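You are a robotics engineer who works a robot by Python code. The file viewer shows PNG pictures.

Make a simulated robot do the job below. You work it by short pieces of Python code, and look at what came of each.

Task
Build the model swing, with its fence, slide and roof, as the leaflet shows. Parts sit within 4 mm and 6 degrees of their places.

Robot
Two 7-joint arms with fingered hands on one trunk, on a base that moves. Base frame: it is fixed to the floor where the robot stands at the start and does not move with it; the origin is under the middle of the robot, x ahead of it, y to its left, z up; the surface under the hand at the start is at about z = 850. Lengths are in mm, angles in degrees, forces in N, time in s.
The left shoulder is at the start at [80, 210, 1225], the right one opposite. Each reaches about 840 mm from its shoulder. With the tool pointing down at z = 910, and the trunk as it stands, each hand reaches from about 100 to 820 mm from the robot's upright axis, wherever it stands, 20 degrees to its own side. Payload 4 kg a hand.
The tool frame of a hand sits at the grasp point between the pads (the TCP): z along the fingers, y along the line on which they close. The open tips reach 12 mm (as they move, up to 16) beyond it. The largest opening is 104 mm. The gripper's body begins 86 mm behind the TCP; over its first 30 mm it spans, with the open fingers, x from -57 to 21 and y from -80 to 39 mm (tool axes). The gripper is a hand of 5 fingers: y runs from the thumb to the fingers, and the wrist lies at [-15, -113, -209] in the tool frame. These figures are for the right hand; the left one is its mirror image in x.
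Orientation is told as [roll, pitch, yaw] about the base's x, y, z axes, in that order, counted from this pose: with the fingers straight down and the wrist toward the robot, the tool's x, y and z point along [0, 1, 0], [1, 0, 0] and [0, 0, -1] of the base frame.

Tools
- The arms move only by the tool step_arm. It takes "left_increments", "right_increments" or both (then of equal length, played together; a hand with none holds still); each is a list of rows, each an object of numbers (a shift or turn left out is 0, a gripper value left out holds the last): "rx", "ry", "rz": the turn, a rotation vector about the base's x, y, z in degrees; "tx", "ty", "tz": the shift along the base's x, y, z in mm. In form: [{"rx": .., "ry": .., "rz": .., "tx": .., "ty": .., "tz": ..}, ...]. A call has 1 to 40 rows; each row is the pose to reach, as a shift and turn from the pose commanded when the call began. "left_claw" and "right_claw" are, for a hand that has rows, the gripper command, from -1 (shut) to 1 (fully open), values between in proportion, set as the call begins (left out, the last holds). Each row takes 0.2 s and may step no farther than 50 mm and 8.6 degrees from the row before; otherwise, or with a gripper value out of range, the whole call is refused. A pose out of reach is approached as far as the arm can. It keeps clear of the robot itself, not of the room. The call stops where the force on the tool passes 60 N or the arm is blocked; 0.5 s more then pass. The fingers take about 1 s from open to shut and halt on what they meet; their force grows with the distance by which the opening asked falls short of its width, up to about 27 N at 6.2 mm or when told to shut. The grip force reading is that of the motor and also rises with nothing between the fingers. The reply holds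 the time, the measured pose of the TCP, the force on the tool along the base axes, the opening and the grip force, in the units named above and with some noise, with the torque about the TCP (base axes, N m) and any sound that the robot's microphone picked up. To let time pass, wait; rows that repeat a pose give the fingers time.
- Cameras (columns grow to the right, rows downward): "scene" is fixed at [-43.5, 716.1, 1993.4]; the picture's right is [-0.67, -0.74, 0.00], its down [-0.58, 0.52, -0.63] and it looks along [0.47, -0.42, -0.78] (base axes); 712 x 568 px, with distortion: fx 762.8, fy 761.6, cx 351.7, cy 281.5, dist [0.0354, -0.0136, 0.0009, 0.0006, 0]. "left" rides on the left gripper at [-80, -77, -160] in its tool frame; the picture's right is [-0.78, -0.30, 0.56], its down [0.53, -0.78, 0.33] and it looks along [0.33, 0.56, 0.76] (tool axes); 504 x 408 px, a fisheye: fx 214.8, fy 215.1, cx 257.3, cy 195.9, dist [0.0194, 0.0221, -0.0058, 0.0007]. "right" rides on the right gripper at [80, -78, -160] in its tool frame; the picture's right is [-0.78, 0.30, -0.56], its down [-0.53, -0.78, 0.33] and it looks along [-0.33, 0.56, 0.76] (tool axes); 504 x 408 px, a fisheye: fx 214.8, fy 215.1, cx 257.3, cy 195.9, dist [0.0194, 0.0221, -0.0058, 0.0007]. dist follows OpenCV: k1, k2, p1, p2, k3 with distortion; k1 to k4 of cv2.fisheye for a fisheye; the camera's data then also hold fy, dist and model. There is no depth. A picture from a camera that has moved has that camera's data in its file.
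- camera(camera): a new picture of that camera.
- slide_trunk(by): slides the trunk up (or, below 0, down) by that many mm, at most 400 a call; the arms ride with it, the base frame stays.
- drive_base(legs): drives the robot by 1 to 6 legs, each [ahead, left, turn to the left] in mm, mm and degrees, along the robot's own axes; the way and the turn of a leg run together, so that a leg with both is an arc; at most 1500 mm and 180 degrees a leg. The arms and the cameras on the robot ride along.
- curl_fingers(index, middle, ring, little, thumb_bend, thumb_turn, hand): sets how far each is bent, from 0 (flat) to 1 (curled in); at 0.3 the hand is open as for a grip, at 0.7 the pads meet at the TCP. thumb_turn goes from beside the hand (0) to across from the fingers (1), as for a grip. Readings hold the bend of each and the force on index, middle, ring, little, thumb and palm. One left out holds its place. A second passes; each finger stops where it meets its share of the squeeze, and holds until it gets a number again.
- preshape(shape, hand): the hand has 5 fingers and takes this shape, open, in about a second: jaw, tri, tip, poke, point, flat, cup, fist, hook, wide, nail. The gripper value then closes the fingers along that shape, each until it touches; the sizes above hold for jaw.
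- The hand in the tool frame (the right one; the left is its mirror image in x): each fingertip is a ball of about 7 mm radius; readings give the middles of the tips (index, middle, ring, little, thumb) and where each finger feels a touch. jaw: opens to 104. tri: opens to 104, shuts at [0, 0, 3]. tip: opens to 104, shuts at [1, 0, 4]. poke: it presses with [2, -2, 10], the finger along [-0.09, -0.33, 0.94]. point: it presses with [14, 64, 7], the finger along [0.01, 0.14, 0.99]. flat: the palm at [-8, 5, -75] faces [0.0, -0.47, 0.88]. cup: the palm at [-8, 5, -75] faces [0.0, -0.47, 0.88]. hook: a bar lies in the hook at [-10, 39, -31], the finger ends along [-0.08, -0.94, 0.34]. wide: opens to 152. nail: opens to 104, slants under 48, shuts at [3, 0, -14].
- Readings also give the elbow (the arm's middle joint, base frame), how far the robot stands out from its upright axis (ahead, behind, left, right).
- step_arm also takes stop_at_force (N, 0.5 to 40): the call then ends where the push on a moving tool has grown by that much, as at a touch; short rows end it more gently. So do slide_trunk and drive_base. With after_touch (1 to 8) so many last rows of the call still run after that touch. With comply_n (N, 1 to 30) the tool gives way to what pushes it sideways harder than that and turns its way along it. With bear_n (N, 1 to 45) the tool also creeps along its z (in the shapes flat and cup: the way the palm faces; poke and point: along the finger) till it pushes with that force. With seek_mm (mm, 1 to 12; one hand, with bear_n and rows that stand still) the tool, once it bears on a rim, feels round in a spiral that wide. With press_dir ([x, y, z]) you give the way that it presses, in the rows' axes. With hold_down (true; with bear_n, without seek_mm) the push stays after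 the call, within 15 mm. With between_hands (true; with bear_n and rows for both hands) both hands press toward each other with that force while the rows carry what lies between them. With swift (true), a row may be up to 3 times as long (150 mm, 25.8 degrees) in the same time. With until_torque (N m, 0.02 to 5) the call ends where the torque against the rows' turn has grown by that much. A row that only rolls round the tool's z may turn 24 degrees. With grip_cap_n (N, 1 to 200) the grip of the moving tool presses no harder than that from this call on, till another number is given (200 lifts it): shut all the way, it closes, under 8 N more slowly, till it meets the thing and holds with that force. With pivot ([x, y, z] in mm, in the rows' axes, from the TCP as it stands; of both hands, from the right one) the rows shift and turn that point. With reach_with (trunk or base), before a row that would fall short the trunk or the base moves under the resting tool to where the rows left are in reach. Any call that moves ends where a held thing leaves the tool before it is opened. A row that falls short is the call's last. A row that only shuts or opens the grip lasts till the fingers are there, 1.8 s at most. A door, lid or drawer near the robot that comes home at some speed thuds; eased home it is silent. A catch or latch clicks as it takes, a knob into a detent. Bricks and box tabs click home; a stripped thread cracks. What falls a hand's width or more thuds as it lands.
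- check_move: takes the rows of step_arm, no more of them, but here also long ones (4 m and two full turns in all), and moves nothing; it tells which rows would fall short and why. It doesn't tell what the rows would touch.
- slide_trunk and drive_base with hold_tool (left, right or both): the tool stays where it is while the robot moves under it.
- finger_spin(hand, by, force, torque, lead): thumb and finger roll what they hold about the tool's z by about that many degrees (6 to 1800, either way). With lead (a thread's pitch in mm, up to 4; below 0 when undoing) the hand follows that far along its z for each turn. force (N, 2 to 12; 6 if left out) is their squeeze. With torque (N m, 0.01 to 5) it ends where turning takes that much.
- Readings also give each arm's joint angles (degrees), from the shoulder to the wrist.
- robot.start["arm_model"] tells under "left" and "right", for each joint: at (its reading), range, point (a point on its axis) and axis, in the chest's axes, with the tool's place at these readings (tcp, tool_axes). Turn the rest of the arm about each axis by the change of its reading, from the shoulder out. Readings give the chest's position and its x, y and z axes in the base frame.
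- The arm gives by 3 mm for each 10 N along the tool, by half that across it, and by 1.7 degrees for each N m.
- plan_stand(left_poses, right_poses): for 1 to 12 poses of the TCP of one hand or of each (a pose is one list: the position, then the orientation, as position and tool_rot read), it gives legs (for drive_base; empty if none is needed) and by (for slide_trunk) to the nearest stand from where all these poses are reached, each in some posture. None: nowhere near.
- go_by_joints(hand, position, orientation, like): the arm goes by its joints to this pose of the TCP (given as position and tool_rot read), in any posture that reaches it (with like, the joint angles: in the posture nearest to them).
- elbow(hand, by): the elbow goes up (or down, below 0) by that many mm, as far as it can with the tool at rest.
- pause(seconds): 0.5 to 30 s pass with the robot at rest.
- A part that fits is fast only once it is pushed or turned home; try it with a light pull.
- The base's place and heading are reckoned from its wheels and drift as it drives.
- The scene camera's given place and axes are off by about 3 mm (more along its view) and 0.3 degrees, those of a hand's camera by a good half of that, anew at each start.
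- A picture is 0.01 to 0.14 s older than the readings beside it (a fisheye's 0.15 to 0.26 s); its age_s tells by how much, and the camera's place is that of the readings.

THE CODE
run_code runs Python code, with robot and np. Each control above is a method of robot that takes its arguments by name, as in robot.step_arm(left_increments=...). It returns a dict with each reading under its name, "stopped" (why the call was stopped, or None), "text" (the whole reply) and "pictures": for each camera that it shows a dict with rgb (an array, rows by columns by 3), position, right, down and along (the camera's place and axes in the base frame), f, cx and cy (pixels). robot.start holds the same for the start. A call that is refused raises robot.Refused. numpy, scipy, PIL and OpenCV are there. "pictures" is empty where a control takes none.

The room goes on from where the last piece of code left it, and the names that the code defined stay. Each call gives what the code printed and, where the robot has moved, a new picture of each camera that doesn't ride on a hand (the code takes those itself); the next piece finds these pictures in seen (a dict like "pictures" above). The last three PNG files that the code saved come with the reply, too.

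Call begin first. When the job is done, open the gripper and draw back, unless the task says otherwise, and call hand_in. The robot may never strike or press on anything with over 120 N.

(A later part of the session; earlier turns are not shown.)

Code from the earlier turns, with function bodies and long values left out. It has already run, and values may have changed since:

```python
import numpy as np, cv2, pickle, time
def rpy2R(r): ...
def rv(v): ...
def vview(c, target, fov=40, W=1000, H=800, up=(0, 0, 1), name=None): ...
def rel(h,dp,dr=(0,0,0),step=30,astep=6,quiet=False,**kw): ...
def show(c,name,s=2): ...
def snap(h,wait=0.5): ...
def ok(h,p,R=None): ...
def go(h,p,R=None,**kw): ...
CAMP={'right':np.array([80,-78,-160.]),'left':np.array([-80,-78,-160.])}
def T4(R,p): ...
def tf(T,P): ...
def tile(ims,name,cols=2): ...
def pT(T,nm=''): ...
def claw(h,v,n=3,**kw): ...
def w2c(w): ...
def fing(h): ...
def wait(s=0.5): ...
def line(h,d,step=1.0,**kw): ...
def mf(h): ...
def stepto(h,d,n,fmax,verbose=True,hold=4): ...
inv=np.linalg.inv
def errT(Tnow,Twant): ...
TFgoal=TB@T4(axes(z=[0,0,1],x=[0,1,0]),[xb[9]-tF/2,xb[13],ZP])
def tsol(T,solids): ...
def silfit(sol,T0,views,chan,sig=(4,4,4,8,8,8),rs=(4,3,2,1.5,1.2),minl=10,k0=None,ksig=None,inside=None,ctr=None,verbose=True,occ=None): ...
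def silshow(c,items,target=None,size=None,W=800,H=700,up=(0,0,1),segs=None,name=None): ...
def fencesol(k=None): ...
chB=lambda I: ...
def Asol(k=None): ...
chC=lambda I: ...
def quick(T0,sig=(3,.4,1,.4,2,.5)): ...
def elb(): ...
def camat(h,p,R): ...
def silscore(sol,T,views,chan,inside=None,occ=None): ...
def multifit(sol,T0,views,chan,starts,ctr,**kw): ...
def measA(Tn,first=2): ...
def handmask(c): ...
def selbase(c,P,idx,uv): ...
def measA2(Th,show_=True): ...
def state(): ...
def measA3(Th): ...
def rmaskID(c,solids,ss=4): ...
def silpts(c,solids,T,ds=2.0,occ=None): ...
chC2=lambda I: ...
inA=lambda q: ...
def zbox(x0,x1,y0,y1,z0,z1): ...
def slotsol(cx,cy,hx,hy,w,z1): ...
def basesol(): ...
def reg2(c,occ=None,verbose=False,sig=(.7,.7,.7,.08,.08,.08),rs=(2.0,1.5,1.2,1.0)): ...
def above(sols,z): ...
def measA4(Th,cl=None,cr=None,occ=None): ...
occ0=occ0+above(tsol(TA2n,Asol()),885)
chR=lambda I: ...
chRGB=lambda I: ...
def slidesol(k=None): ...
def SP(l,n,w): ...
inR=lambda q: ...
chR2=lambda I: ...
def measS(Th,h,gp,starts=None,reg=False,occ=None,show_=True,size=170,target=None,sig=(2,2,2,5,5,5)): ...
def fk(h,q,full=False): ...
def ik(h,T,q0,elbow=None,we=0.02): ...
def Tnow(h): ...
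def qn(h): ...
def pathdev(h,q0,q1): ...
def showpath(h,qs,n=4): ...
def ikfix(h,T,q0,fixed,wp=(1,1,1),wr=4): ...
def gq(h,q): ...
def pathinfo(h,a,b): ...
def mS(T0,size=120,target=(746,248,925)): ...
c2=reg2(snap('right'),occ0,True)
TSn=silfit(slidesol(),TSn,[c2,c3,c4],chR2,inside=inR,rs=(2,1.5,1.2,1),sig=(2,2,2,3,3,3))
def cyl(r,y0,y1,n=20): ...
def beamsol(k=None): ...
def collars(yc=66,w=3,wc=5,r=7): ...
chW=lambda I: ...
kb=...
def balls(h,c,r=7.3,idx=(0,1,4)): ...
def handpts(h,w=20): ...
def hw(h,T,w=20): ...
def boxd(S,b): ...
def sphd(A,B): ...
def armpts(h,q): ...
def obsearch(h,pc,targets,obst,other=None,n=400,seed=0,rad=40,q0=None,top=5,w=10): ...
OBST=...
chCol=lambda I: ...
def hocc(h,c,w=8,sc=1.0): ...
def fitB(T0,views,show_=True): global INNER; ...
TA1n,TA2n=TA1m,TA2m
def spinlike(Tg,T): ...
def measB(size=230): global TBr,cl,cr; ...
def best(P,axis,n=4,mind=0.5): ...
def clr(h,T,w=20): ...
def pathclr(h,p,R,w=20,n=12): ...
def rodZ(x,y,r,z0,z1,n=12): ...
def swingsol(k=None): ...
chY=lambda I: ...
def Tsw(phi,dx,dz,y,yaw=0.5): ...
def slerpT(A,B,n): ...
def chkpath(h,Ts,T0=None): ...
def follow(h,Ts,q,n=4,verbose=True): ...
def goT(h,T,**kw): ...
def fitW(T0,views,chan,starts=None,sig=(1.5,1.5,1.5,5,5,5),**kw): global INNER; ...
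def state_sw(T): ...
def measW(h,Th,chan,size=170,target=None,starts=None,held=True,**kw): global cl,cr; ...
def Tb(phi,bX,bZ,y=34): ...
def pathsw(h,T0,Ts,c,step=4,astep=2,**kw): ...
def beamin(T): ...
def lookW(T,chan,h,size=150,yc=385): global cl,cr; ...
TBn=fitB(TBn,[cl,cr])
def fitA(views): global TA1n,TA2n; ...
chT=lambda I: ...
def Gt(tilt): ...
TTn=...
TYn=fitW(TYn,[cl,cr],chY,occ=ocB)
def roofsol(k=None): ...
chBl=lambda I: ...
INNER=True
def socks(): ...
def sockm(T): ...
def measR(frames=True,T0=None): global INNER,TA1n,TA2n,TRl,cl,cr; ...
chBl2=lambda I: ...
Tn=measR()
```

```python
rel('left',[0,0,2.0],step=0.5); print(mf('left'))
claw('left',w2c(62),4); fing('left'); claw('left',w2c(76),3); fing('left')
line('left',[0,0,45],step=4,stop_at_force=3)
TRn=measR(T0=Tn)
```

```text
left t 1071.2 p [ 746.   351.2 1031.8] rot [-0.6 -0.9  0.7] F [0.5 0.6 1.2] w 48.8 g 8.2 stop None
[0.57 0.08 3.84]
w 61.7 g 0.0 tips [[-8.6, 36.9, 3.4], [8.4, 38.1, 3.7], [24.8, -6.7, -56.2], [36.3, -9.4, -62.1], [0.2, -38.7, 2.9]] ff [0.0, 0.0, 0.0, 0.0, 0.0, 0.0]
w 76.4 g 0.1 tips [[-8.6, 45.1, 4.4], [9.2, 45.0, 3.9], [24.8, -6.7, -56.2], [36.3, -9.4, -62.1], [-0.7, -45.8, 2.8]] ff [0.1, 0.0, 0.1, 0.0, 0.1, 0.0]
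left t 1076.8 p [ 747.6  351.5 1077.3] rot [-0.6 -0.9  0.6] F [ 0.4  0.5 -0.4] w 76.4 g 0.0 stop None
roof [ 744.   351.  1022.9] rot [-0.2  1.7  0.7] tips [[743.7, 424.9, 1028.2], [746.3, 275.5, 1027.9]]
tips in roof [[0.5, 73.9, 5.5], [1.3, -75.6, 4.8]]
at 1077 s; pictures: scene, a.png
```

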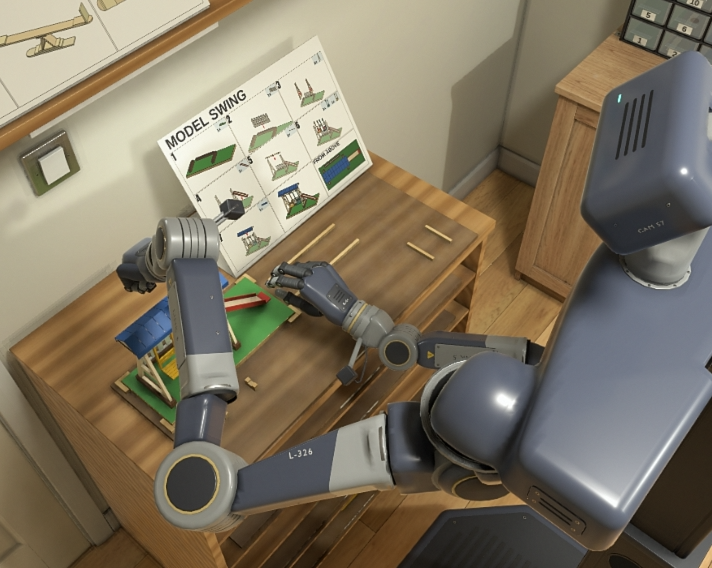

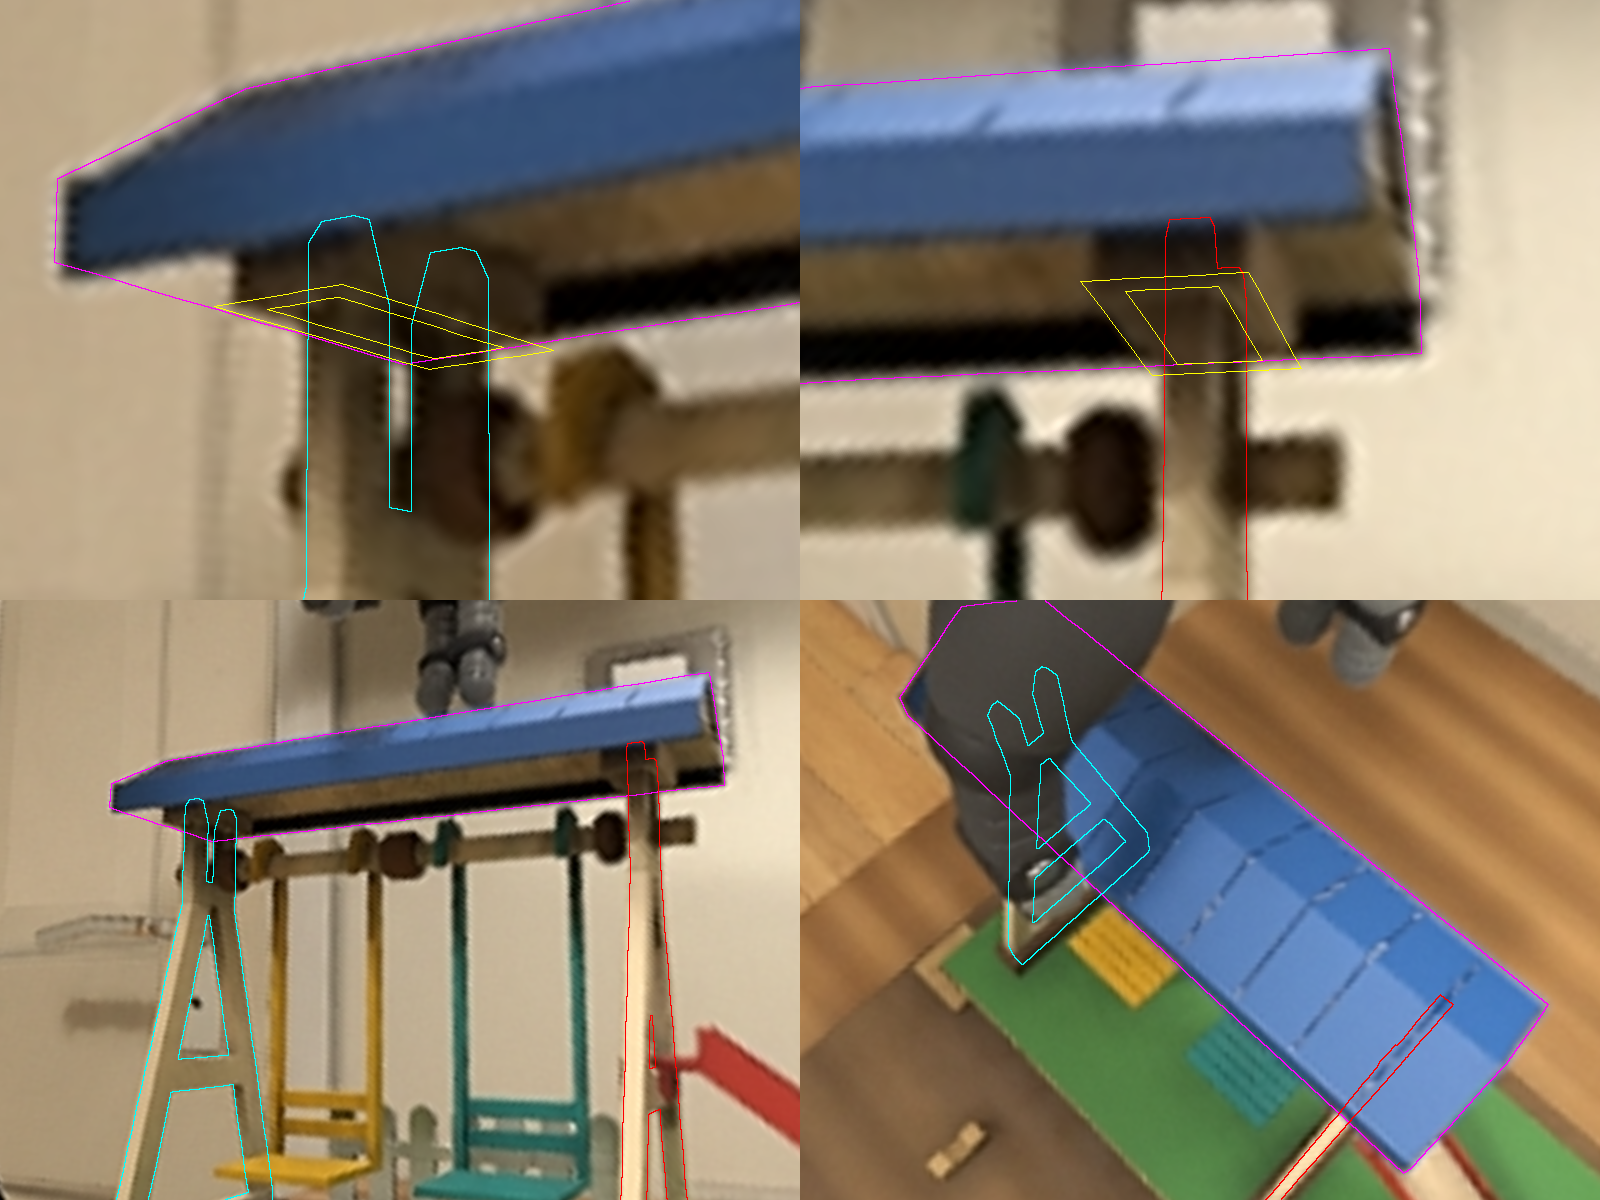

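```python
OBST[1]=(700,810,250,450,860,1055)
go('left',[640,400,1110],[0,-10,0],step=20); claw('left',w2c(20),3)
go('left',[600,440,1040],[0,-40,0],step=20); print(qn('left'))
print(pathclr('left',[655,445,975],[0,-55,-5],20))
go('left',[655,445,975],[0,-55,-5],step=15); print(qn('left')); elb()
f1=reg2(snap('left'),occ0,True); f2=reg2(snap('right',0),occ0,True)
print(pathclr('left',[700,530,975],[20,-35,-45],20))
go('left',[660,520,985],[10,-45,-25],step=15); go('left',[710,530,975],[20,-35,-45],step=15); print(qn('left'))
f3=reg2(snap('left'),occ0,True)
def survey(views):
    global TBn,TYn,TTn,TRn,TA1n,TA2n,TSn,INNER
    TBn=fitB(TBn,views); oB=tsol(TBn,beamsol(kb)+collars())
    oA=tsol(TA1n,Asol())+tsol(TA2n,Asol()); oR=tsol(TRn,roofsol()+socks())
    s_=[np.array([dx,dy,0,0,ry,0.]) for dx,ry in [(0,0),(2,-1.2),(-2,1.2)] for dy in (0,-1.5,1.5)]
    TYn=fitW(TYn,views,chY,starts=s_,occ=oB+oR); TTn=fitW(TTn,views,chT,starts=s_,occ=oB+oR)
    INNER=False; TRn=silfit(roofsol(),TRn,views,chBl2,rs=(3,2,1.5,1.2),minl=6,sig=(3,3,3,3,3,3),verbose=False,occ=oA); INNER=True
    oc=oB+tsol(TSn,slidesol())+tsol(TYn,swingsol())+tsol(TTn,swingsol())+oR
    TA1n=silfit(Asol(),TA1n,views,chC2,inside=inA,rs=(3,2,1.5,1.2),sig=(.4,.3,.3,3,.3,.5),ctr=np.array([0,-2,5.]),occ=oc,verbose=False)
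    TA2n=silfit(Asol(),TA2n,views,chC2,inside=inA,rs=(3,2,1.5,1.2),sig=(.4,.3,.3,3,.3,.5),ctr=np.array([0,-2,5.]),occ=oc,verbose=False)
    TSn=silfit(slidesol(),TSn,views,chR2,inside=inR,rs=(2,1.5,1.2,1),sig=(2,2,1,1,1,2),verbose=False)
    B=inv(T4(rv([0,0,0.61]),[745.34,350.92,872.3])); P=lambda T,p: np.round(tf(B@T,p),1).tolist()
    print('beam ends',P(TBn,[[0,75,0],[0,-75,0]]))
    print('yellow hook/seat',P(TYn,[[0,0,0],[0,0,-96]])); print('teal hook/seat',P(TTn,[[0,0,0],[0,0,-96]]))
    print('roof',P(TRn,[[0,75,0],[0,-75,0],[0,0,24]]))
    print('A1',P(TA1n,[[0,-2,0],[0,-2,156]]),'A2',P(TA2n,[[0,-2,0],[0,-2,156]])); print('slide',P(TSn,[[0,0,68],[110,0,0]]))
    tile([silshow(v,[(swingsol(),TYn),(beamsol(kb)+collars(),TBn),(roofsol(),TRn),(swingsol(),TTn)],size=240,target=[745,351,965],W=900,H=750) for v in views[:2]],'a.png')
survey([f1,f2,f3])
```

```text
left t 1079.4 p [ 640.1  400.5 1107.9] rot [-0.  -9.8  0. ] F [ 0.5 -0.1  0.2] w 76.4 g 0.0 stop None
left t 1083.2 p [ 599.7  440.3 1042.1] rot [  0.  -40.    0.2] F [-0.2  0.3 -0.1] w 20.7 g 0.1 stop None
[ 106.7   59.4 -113.5  124.2   -9.   -27.4   63.9]
[55, 23, 163, 311, 339]
left t 1085.1 p [655.6 442.4 973.3] rot [ -0.3 -55.2  -5.3] F [-0.4  0.1  0.2] w 20.7 g 0.1 stop None
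[  98.2   51.9 -121.1   97.3 -102.6  -24.7  150. ]
elbows [ 151.78  580.63 1085.1 ] [193.94 -15.44 965.5 ]
reg [ 0.48 -0.89  0.05 -0.04 -0.05 -0.03] 429 132 0.13663485870045133
reg [ 1.61  0.11 -0.   -0.01 -0.02 -0.04] 355 88 0.1094665147928651
[54, 10, 161, 309, 330]
left hand would fall short: row 3 (row 3: joint 3, 7 at its end (1 is at the shoulder); short by 19.0 mm and 4.0 degrees; another posture of the arm reaches the last pose; with reach_with the robot looks for a place from which the rows are in reach)
Traceback (most recent call last):
  File "code205", line 8, in <module>
    go('left',[660,520,985],[10,-45,-25],step=15); go('left',[710,530,975],[20,-35,-45],step=15); print(qn('left'))
    ~~^^^^^^^^^^^^^^^^^^^^^^^^^^^^^^^^^^^^^^^^^^^
RuntimeError: unreachable
at 1086 s; pictures: scene
```

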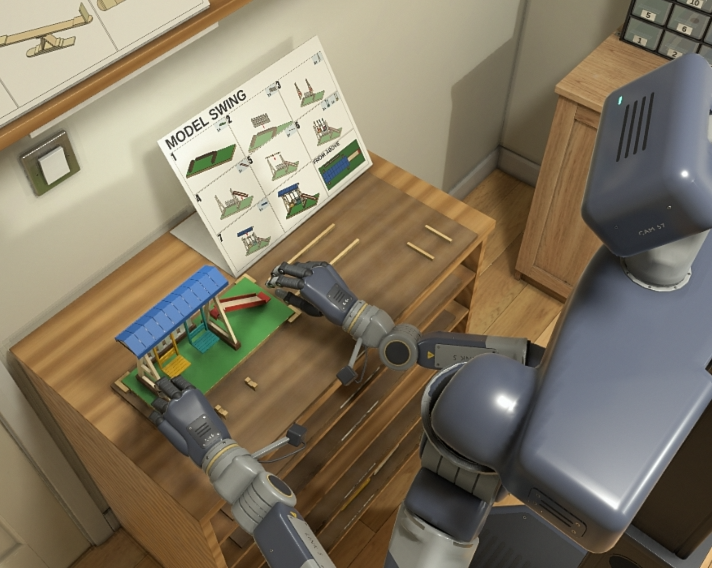

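```python
for p_,R_ in [([660,540,975],[0,-58,-20]),([655,530,975],[-8,-58,-10]),([655,520,975],[0,-58,-10])]:
    if ok('left',p_,R_): print(p_,R_,pathclr('left',p_,R_,20)); go('left',p_,R_,step=15); break
print(qn('left')); f3=reg2(snap('left'),occ0,True)
def survey(views):
    global TBn,TYn,TTn,TRn,TA1n,TA2n,TSn,INNER
    TBn=fitB(TBn,views); oB=tsol(TBn,beamsol(kb)+collars())
    oA=tsol(TA1n,Asol())+tsol(TA2n,Asol()); oR=tsol(TRn,roofsol()+socks())
    s_=[np.array([dx,dy,0,0,ry,0.]) for dx,ry in [(0,0),(2,-1.2),(-2,1.2)] for dy in (0,-1.5,1.5)]
    TYn=fitW(TYn,views,chY,starts=s_,occ=oB+oR); TTn=fitW(TTn,views,chT,starts=s_,occ=oB+oR)
    INNER=False; TRn=silfit(roofsol(),TRn,views,chBl2,rs=(3,2,1.5,1.2),minl=6,sig=(3,3,3,3,3,3),verbose=False,occ=oA); INNER=True
    oc=oB+tsol(TSn,slidesol())+tsol(TYn,swingsol())+tsol(TTn,swingsol())+oR
    TA1n=silfit(Asol(),TA1n,views,chC2,inside=inA,rs=(3,2,1.5,1.2),sig=(.4,.3,.3,3,.3,.5),ctr=np.array([0,-2,5.]),occ=oc,verbose=False)
    TA2n=silfit(Asol(),TA2n,views,chC2,inside=inA,rs=(3,2,1.5,1.2),sig=(.4,.3,.3,3,.3,.5),ctr=np.array([0,-2,5.]),occ=oc,verbose=False)
    TSn=silfit(slidesol(),TSn,views,chR2,inside=inR,rs=(2,1.5,1.2,1),sig=(2,2,1,1,1,2),verbose=False)
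    B=inv(T4(rv([0,0,0.61]),[745.34,350.92,872.3])); P=lambda T,p: np.round(tf(B@T,p),1).tolist()
    print('beam ends',P(TBn,[[0,75,0],[0,-75,0]]))
    print('yellow hook/seat',P(TYn,[[0,0,0],[0,0,-96]])); print('teal hook/seat',P(TTn,[[0,0,0],[0,0,-96]]))
    print('roof',P(TRn,[[0,75,0],[0,-75,0],[0,0,24]]))
    print('A1',P(TA1n,[[0,-2,0],[0,-2,156]]),'A2',P(TA2n,[[0,-2,0],[0,-2,156]])); print('slide',P(TSn,[[0,0,68],[110,0,0]]))
    tile([silshow(v,[(swingsol(),TYn),(beamsol(kb)+collars(),TBn),(roofsol(),TRn),(swingsol(),TTn)],size=240,target=[745,351,965],W=900,H=750) for v in views[:2]],'a.png')
survey([f1,f2,f3])
vview(f1,[745,320,950],72,1300,850,name='b.png');0
```

```text
left hand would fall short: row 2, 3 (row 2: joint 7 at its end (1 is at the shoulder); short by 22.0 mm and 3.0 degrees; another posture of the arm reaches the last pose; with reach_with the robot looks for a place from which the rows are in reach)
left hand would fall short: row 2 (row 2: joint 7 at its end (1 is at the shoulder); short by 45.0 mm and 6.0 degrees; another posture of the arm reaches the last pose; with reach_with the robot looks for a place from which the rows are in reach)
left hand would fall short: row 2 (row 2: joint 3, 7 at its end (1 is at the shoulder); short by 11.0 mm and 1.0 degrees; another posture of the arm reaches the last pose; with reach_with the robot looks for a place from which the rows are in reach)
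[  98.3   51.9 -121.1   97.4 -102.5  -24.6  149.9]
reg [ 0.57 -0.96 -0.   -0.05 -0.04 -0.03] 423 131 0.14131146393557098
sil [-0.51 -0.67 -0.58  0.08  0.   -0.26 -0.5 ] n [83, 91, 83] med [0.24, 0.23, 0.23] sd [0.45 0.17 0.28 0.32 0.01 0.5 ]
scores [699, 702, 702, 691, 696, 706, 704, 710, 703]
scores [199, 198, 199, 206, 197, 200, 193, 199, 191]
beam ends [[0.1, 74.5, 131.5], [-1.7, -75.5, 131.4]]
yellow hook/seat [[1.2, 32.0, 131.1], [0.1, 31.7, 35.1]]
teal hook/seat [[1.8, -34.4, 131.4], [-1.0, -35.2, 35.4]]
roof [[-1.8, 74.8, 150.0], [-3.6, -75.2, 149.8], [-2.4, -0.2, 173.9]]
A1 [[-0.0, 74.6, -0.2], [0.5, 75.4, 155.8]] A2 [[0.1, -74.9, -0.5], [1.2, -75.2, 155.5]]
slide [[-2.7, -75.0, 68.4], [-1.5, -184.6, -0.2]]
at 1086 s; pictures: scene, a.png, b.png
```

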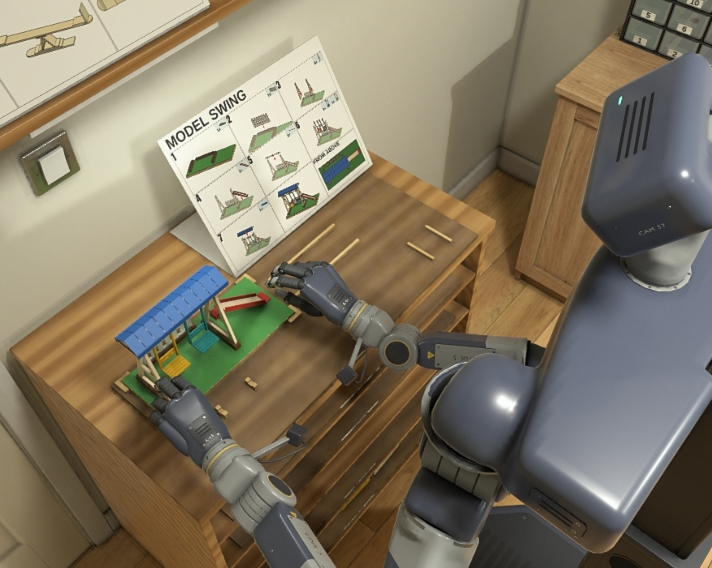

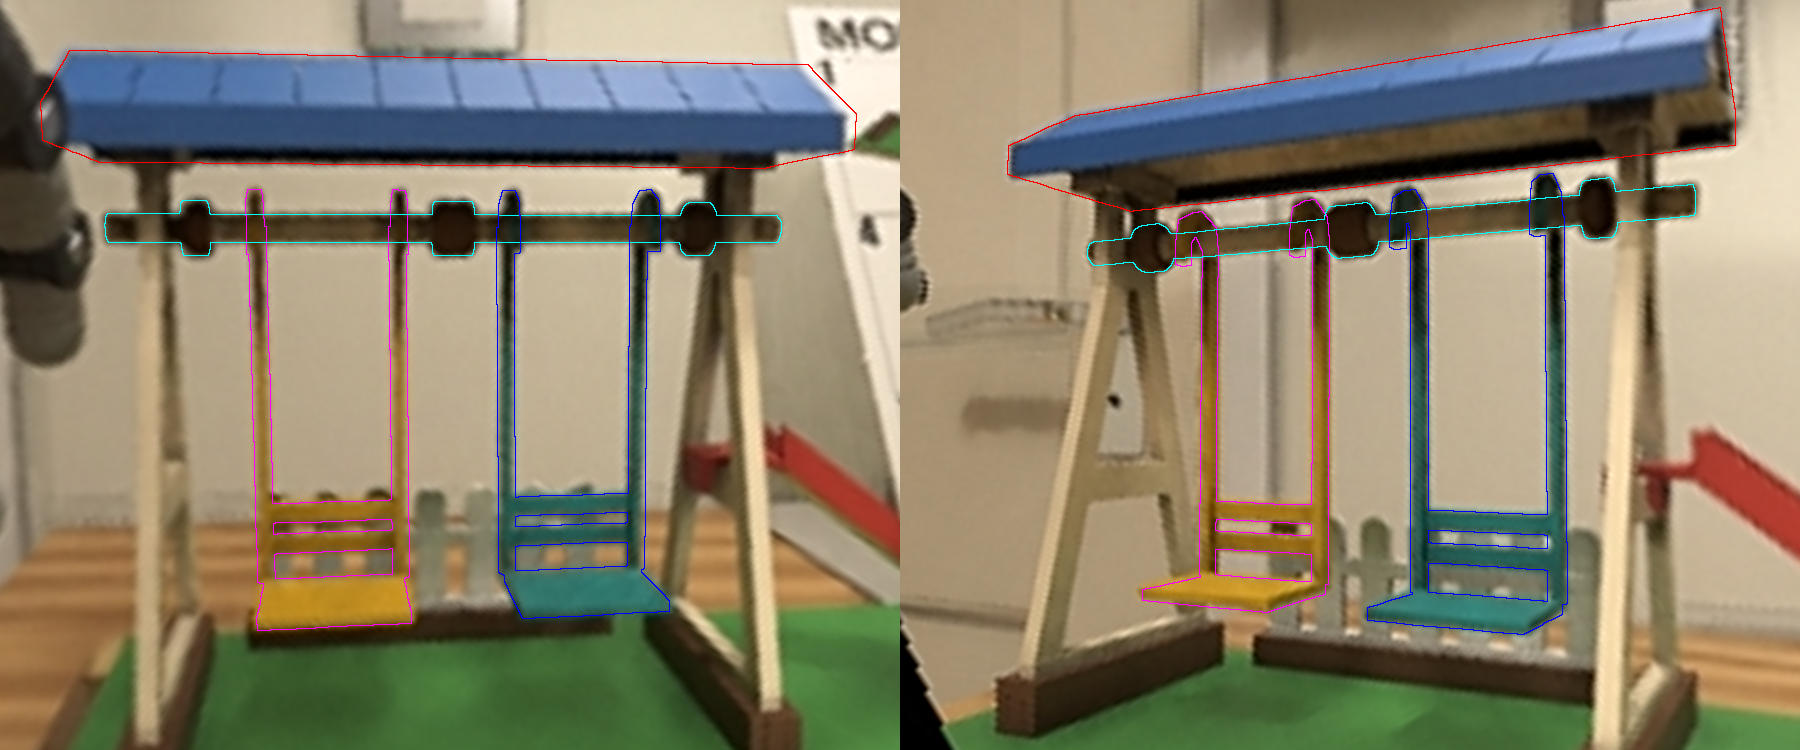

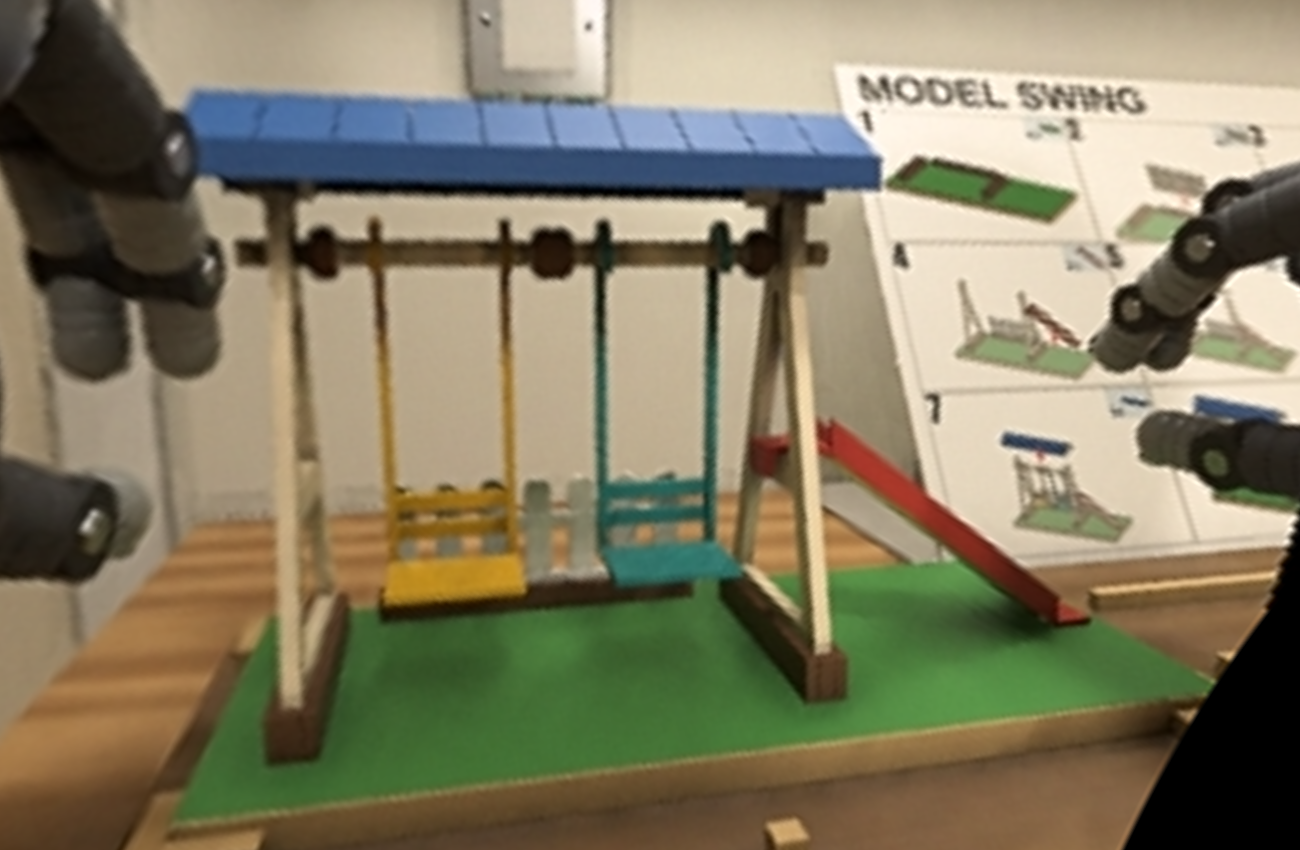

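```python
go('right',[665,80,985],[0,-50,20],step=20); print(qn('right')); elb()
for p_,R_ in [([740,90,1000],[-15,-35,50]),([720,80,1000],[0,-40,45]),([700,60,1000],[0,-40,40])]:
    if ok('right',p_,R_): print(p_,R_,pathclr('right',p_,R_,12)); go('right',p_,R_,step=20); break
print(qn('right')); elb()
f4=reg2(snap('right'),occ0,True); show(f4,'b.png'); print(f4['position'])
```

```text
right t 1087.9 p [664.   80.8 985.7] rot [  0.  -50.   20.1] F [0.7 0.3 0.1] w 11.7 g 0.2 stop None
[  77.2  -20.3  -74.1  102.2 -127.4   28.1  108.6]
elbows [ 150.94  579.63 1086.2 ] [155.22  25.95 981.7 ]
[740, 90, 1000] [-15, -35, 50] [72, 127, 58, 64, 288]
right t 1091.1 p [740.5  88.1 999.6] rot [-15.2 -35.1  50. ] F [-0.1 -0.4  0.2] w 11.7 g 0.0 stop None
[  24.6   28.3  -40.6   87.1 -131.3   39.6  137.7]
elbows [ 149.63  581.84 1090.3 ] [ 309.37 -141.84  992.6 ]
reg [ 1.93 -0.25 -0.16 -0.02 -0.03 -0.12] 245 105 0.18370066864410003
[ 555.52   57.51 1063.77]
at 1092 s; pictures: scene, b.png
```

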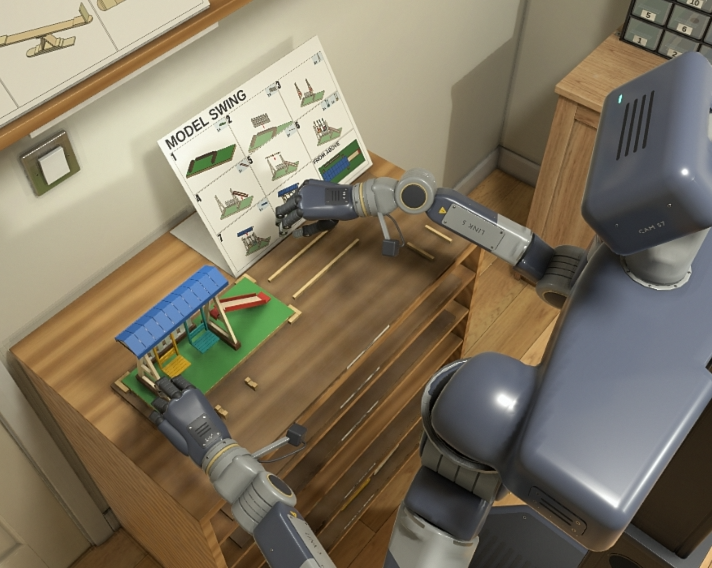

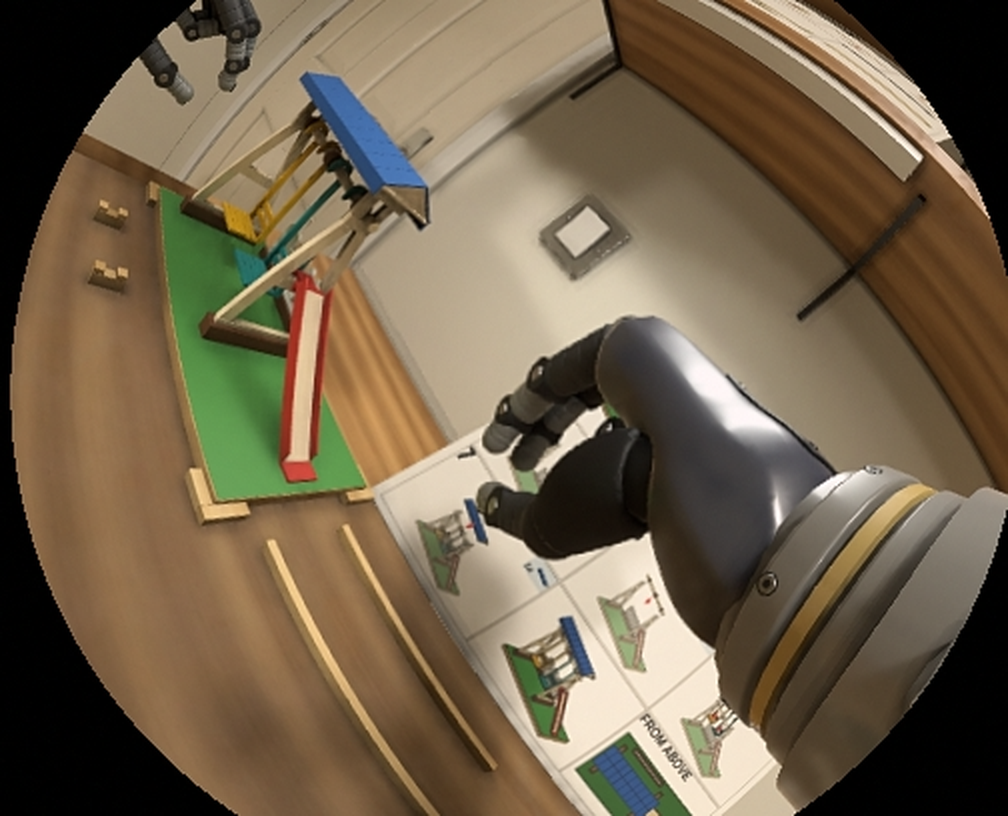

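```python
R=rpy2R([-10,-32,85]); p=np.array([670,-10,1065])-R@CAMP['right']; print(p,pathclr('right',p,R,12))
go('right',p,R,step=15); print(qn('right')); elb()
f5=reg2(snap('right'),occ0,True)
survey([f5,f4,f1,f2])
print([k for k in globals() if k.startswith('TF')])
```

```text
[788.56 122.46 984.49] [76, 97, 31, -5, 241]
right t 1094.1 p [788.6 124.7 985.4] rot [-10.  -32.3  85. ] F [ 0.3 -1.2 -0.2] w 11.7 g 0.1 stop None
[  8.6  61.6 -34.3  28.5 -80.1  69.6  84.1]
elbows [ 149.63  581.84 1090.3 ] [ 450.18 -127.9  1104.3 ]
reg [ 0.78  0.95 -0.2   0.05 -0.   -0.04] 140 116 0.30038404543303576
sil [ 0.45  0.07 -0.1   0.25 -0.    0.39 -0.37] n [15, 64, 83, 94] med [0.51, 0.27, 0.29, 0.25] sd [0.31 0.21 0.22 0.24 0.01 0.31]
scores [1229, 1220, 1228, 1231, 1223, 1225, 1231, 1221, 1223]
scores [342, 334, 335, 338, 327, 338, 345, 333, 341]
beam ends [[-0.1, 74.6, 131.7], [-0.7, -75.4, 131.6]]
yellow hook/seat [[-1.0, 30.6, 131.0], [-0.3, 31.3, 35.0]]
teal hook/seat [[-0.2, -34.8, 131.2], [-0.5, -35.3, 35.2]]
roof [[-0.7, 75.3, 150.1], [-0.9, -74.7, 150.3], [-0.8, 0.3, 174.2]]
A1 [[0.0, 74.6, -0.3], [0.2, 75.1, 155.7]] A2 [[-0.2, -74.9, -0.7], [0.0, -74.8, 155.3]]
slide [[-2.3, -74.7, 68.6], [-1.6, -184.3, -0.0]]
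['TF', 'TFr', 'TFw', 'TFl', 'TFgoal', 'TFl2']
at 1095 s; pictures: scene, a.png
```

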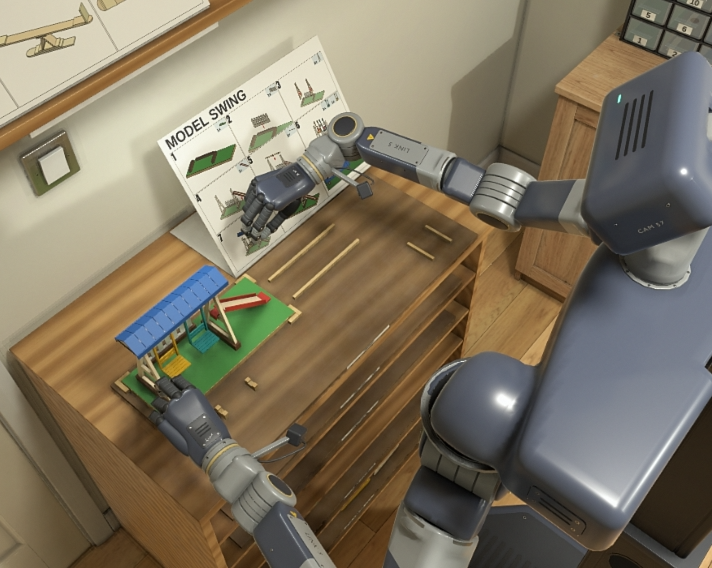

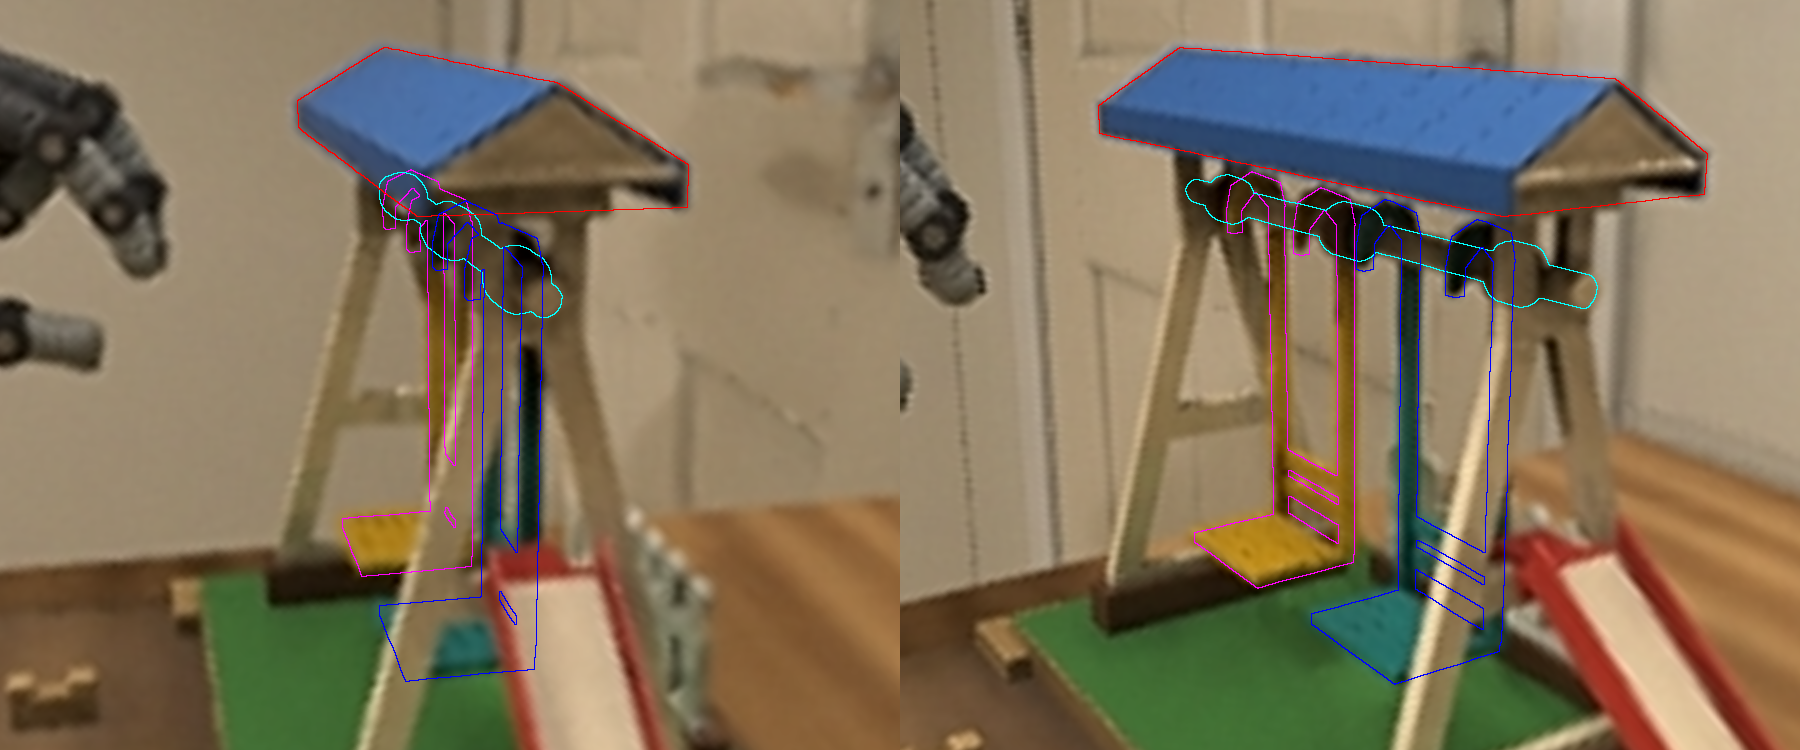

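```python
go('right',[735,90,1010],[-10,-33,55],step=20)
for p_,R_ in [([740,150,1020],[-10,-15,40]),([730,130,1020],[-10,-20,45]),([720,140,1010],[0,-25,35])]:
    if ok('right',p_,R_) and min(pathclr('right',p_,R_,12))>20: go('right',p_,R_,step=15); break
print(qn('right')); f6=reg2(snap('right'),occ0,True)
B=inv(T4(rv([0,0,0.61]),[745.34,350.92,872.3])); P=lambda T,p: np.round(tf(B@T,p),1).tolist()
TSg0=inv(B)@T4(np.c_[[0,-1,0],[1,0,0],[0,0,1]].astype(float),[0,-75,0])
for nm,vs in (('f5',[f5]),('f4',[f4]),('f6',[f6]),('456',[f4,f5,f6]),('c2',[c2])):
    T=silfit(slidesol(),TSg0,vs,chR2,inside=inR,rs=(3,2,1.5,1.2,1),sig=(.3,3,.1,.1,.1,3),verbose=False,occ=tsol(TA2n,Asol())); print(nm,P(T,[[0,0,68],[110,0,0]]))
tile([silshow(v,[(slidesol(),TSg0),(Asol(),TA2n)],size=150,target=[746,225,915],W=800,H=700) for v in (f5,f6)],'a.png')
```

```text
right t 1096.4 p [ 733.1   89.5 1010.9] rot [ -9.8 -32.9  54.8] F [-0.  -0.1  0.5] w 11.7 g 0.1 stop None
right t 1098.1 p [ 741.6  149.3 1018.2] rot [ -9.8 -15.   40.2] F [0.1 0.6 0.1] w 11.7 g 0.1 stop None
[   2.3   44.1  -33.    81.3 -158.8   65.1  172.6]
reg [ 1.25  0.35 -0.07  0.03 -0.05 -0.  ] 262 111 0.2579789380801332
f5 [[-1.5, -75.1, 68.0], [-1.1, -185.1, -0.0]]
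f4 [[-0.1, -75.0, 68.0], [0.4, -185.0, 0.0]]
f6 [[-0.1, -74.7, 68.0], [0.6, -184.6, -0.0]]
456 [[-0.1, -74.6, 68.0], [0.8, -184.6, -0.1]]
c2 [[-0.0, -75.1, 68.0], [1.1, -185.1, 0.0]]
at 1099 s; pictures: scene, a.png
```

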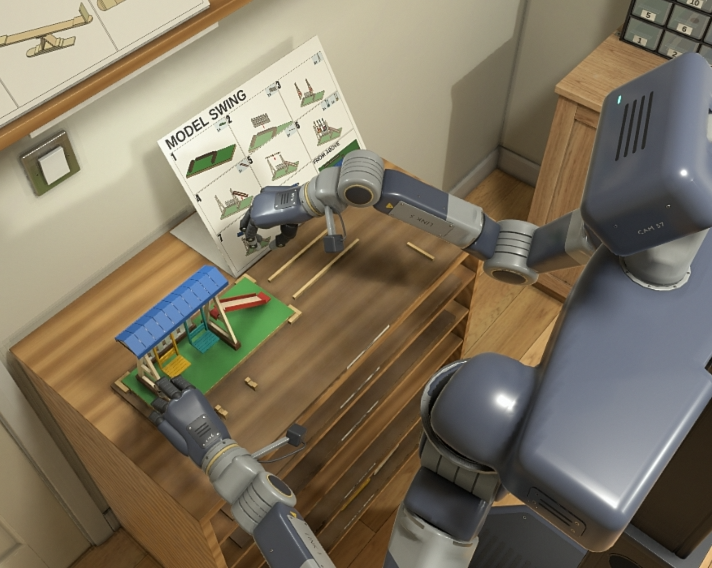

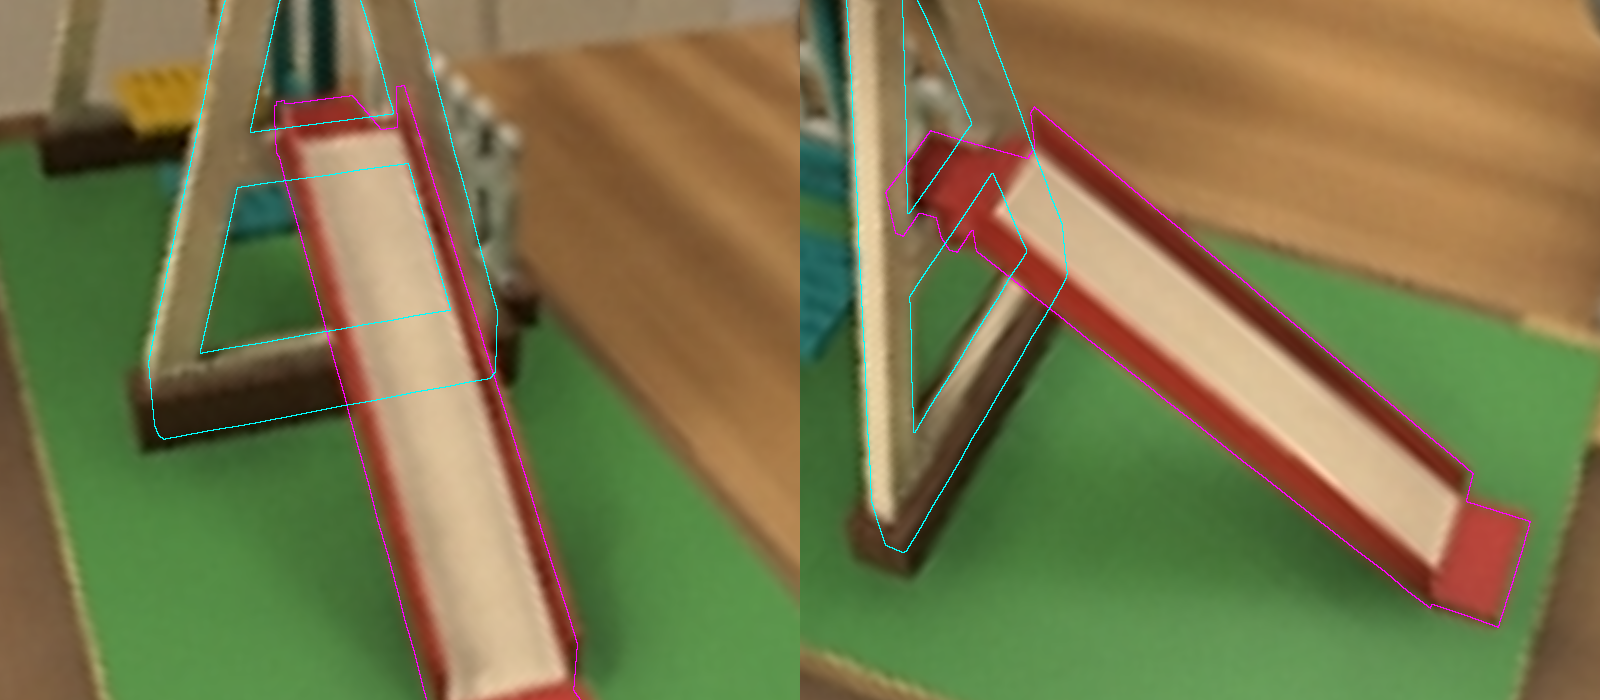

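```python
go('right',[660,60,1030],[0,-30,30],step=20); go('right',[600,-20,1050],[0,-35,25],step=25)
wait(20)
g1=reg2(snap('left'),occ0,True); print(g1['position'])
INNER=False
for nm,ch,y in (('yellow',chY,33),('teal',chT,-34)):
    for v in (f1,f2,g1):
        T=silfit(swingsol(),Tsw(0,0,-0.5,y),[v],ch,rs=(3,2,1.5,1.2),minl=6,sig=(.05,3,1,.3,.3,.3),ctr=np.zeros(3),verbose=False,occ=tsol(TBn,beamsol(kb)+collars())); print(nm,P(T,[[0,0,0],[0,0,-96]]))
INNER=True
TBn=fitB(TBn,[g1,f2,f4]); print(P(TBn,[0,0,0]))
pT(TFgoal); TFn=silfit(fencesol(),TFgoal,[f6,f4,f2,g1],chB,rs=(2,1.5,1.2),sig=(1,1,1,3,1,1),occ=tsol(TYn,swingsol())+tsol(TTn,swingsol())+tsol(TA2n,Asol())+tsol(TSn,slidesol())+basesol()[:0]); print(errT(TFgoal,TFn))
tile([silshow(g1,[(swingsol(),Tsw(0,0,-0.5,34)),(beamsol(kb)+collars(),Tsw(0,0,0,0)),(roofsol(),T4(rv([0,0,.61]),[745.3,350.9,1022.6])),(swingsol(),Tsw(0,0,-0.5,-34))],size=230,target=[745,351,965],W=1100,H=950)],'a.png',cols=1)
silshow(f2,[(fencesol(),TFgoal)],size=150,W=1000,H=600,name='b.png');0
```

```text
right t 1100.6 p [ 659.4   60.4 1030.9] rot [ -0.1 -30.   29.9] F [-0.2  0.5 -0.1] w 11.7 g 0.0 stop None
right t 1102.3 p [ 600.6  -20.  1052.1] rot [ -0.1 -34.8  24.9] F [0.2 0.1 0.2] w 11.7 g 0.0 stop None
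reg [ 0.07 -0.8   0.31 -0.04 -0.05 -0.03] 412 129 0.15042193046777436
[ 470.17  379.21 1001.28]
yellow [[-0.1, 31.8, 131.0], [-0.0, 31.8, 35.0]]
yellow [[-0.1, 31.3, 131.2], [-0.3, 31.3, 35.2]]
yellow [[-0.1, 31.9, 131.0], [-0.1, 31.8, 35.0]]
teal [[-0.2, -34.9, 131.4], [-0.2, -35.0, 35.4]]
teal [[-0.2, -35.2, 131.1], [-0.1, -35.2, 35.1]]
teal [[-0.2, -34.8, 131.4], [-0.3, -35.0, 35.4]]
sil [-0.19 -0.06  0.05 -0.12 -0.   -0.48 -0.38] n [74, 95, 55] med [0.29, 0.19, 0.19] sd [0.35 0.23 0.23 0.25 0.01 0.33]
[-0.6, -0.5, 131.6]
 o [795.91 351.11 872.3 ] X [-0.011, 1.0, 0.0] Y [-1.0, -0.011, 0.0] Z [0.0, 0.0, 1.0]
sil [ 0.09  0.88  0.42 -0.46  0.2   0.13  0.18] n [94, 32, 19, 46] med [0.15, 0.15, 0.22, 0.18] sd [0.36 0.46 0.48 1.24 0.66 0.5 ]
(array([-0.59, -0.05,  0.41]), array([-0.19, -0.46,  0.13]))
at 1123 s; pictures: scene, a.png, b.png
```

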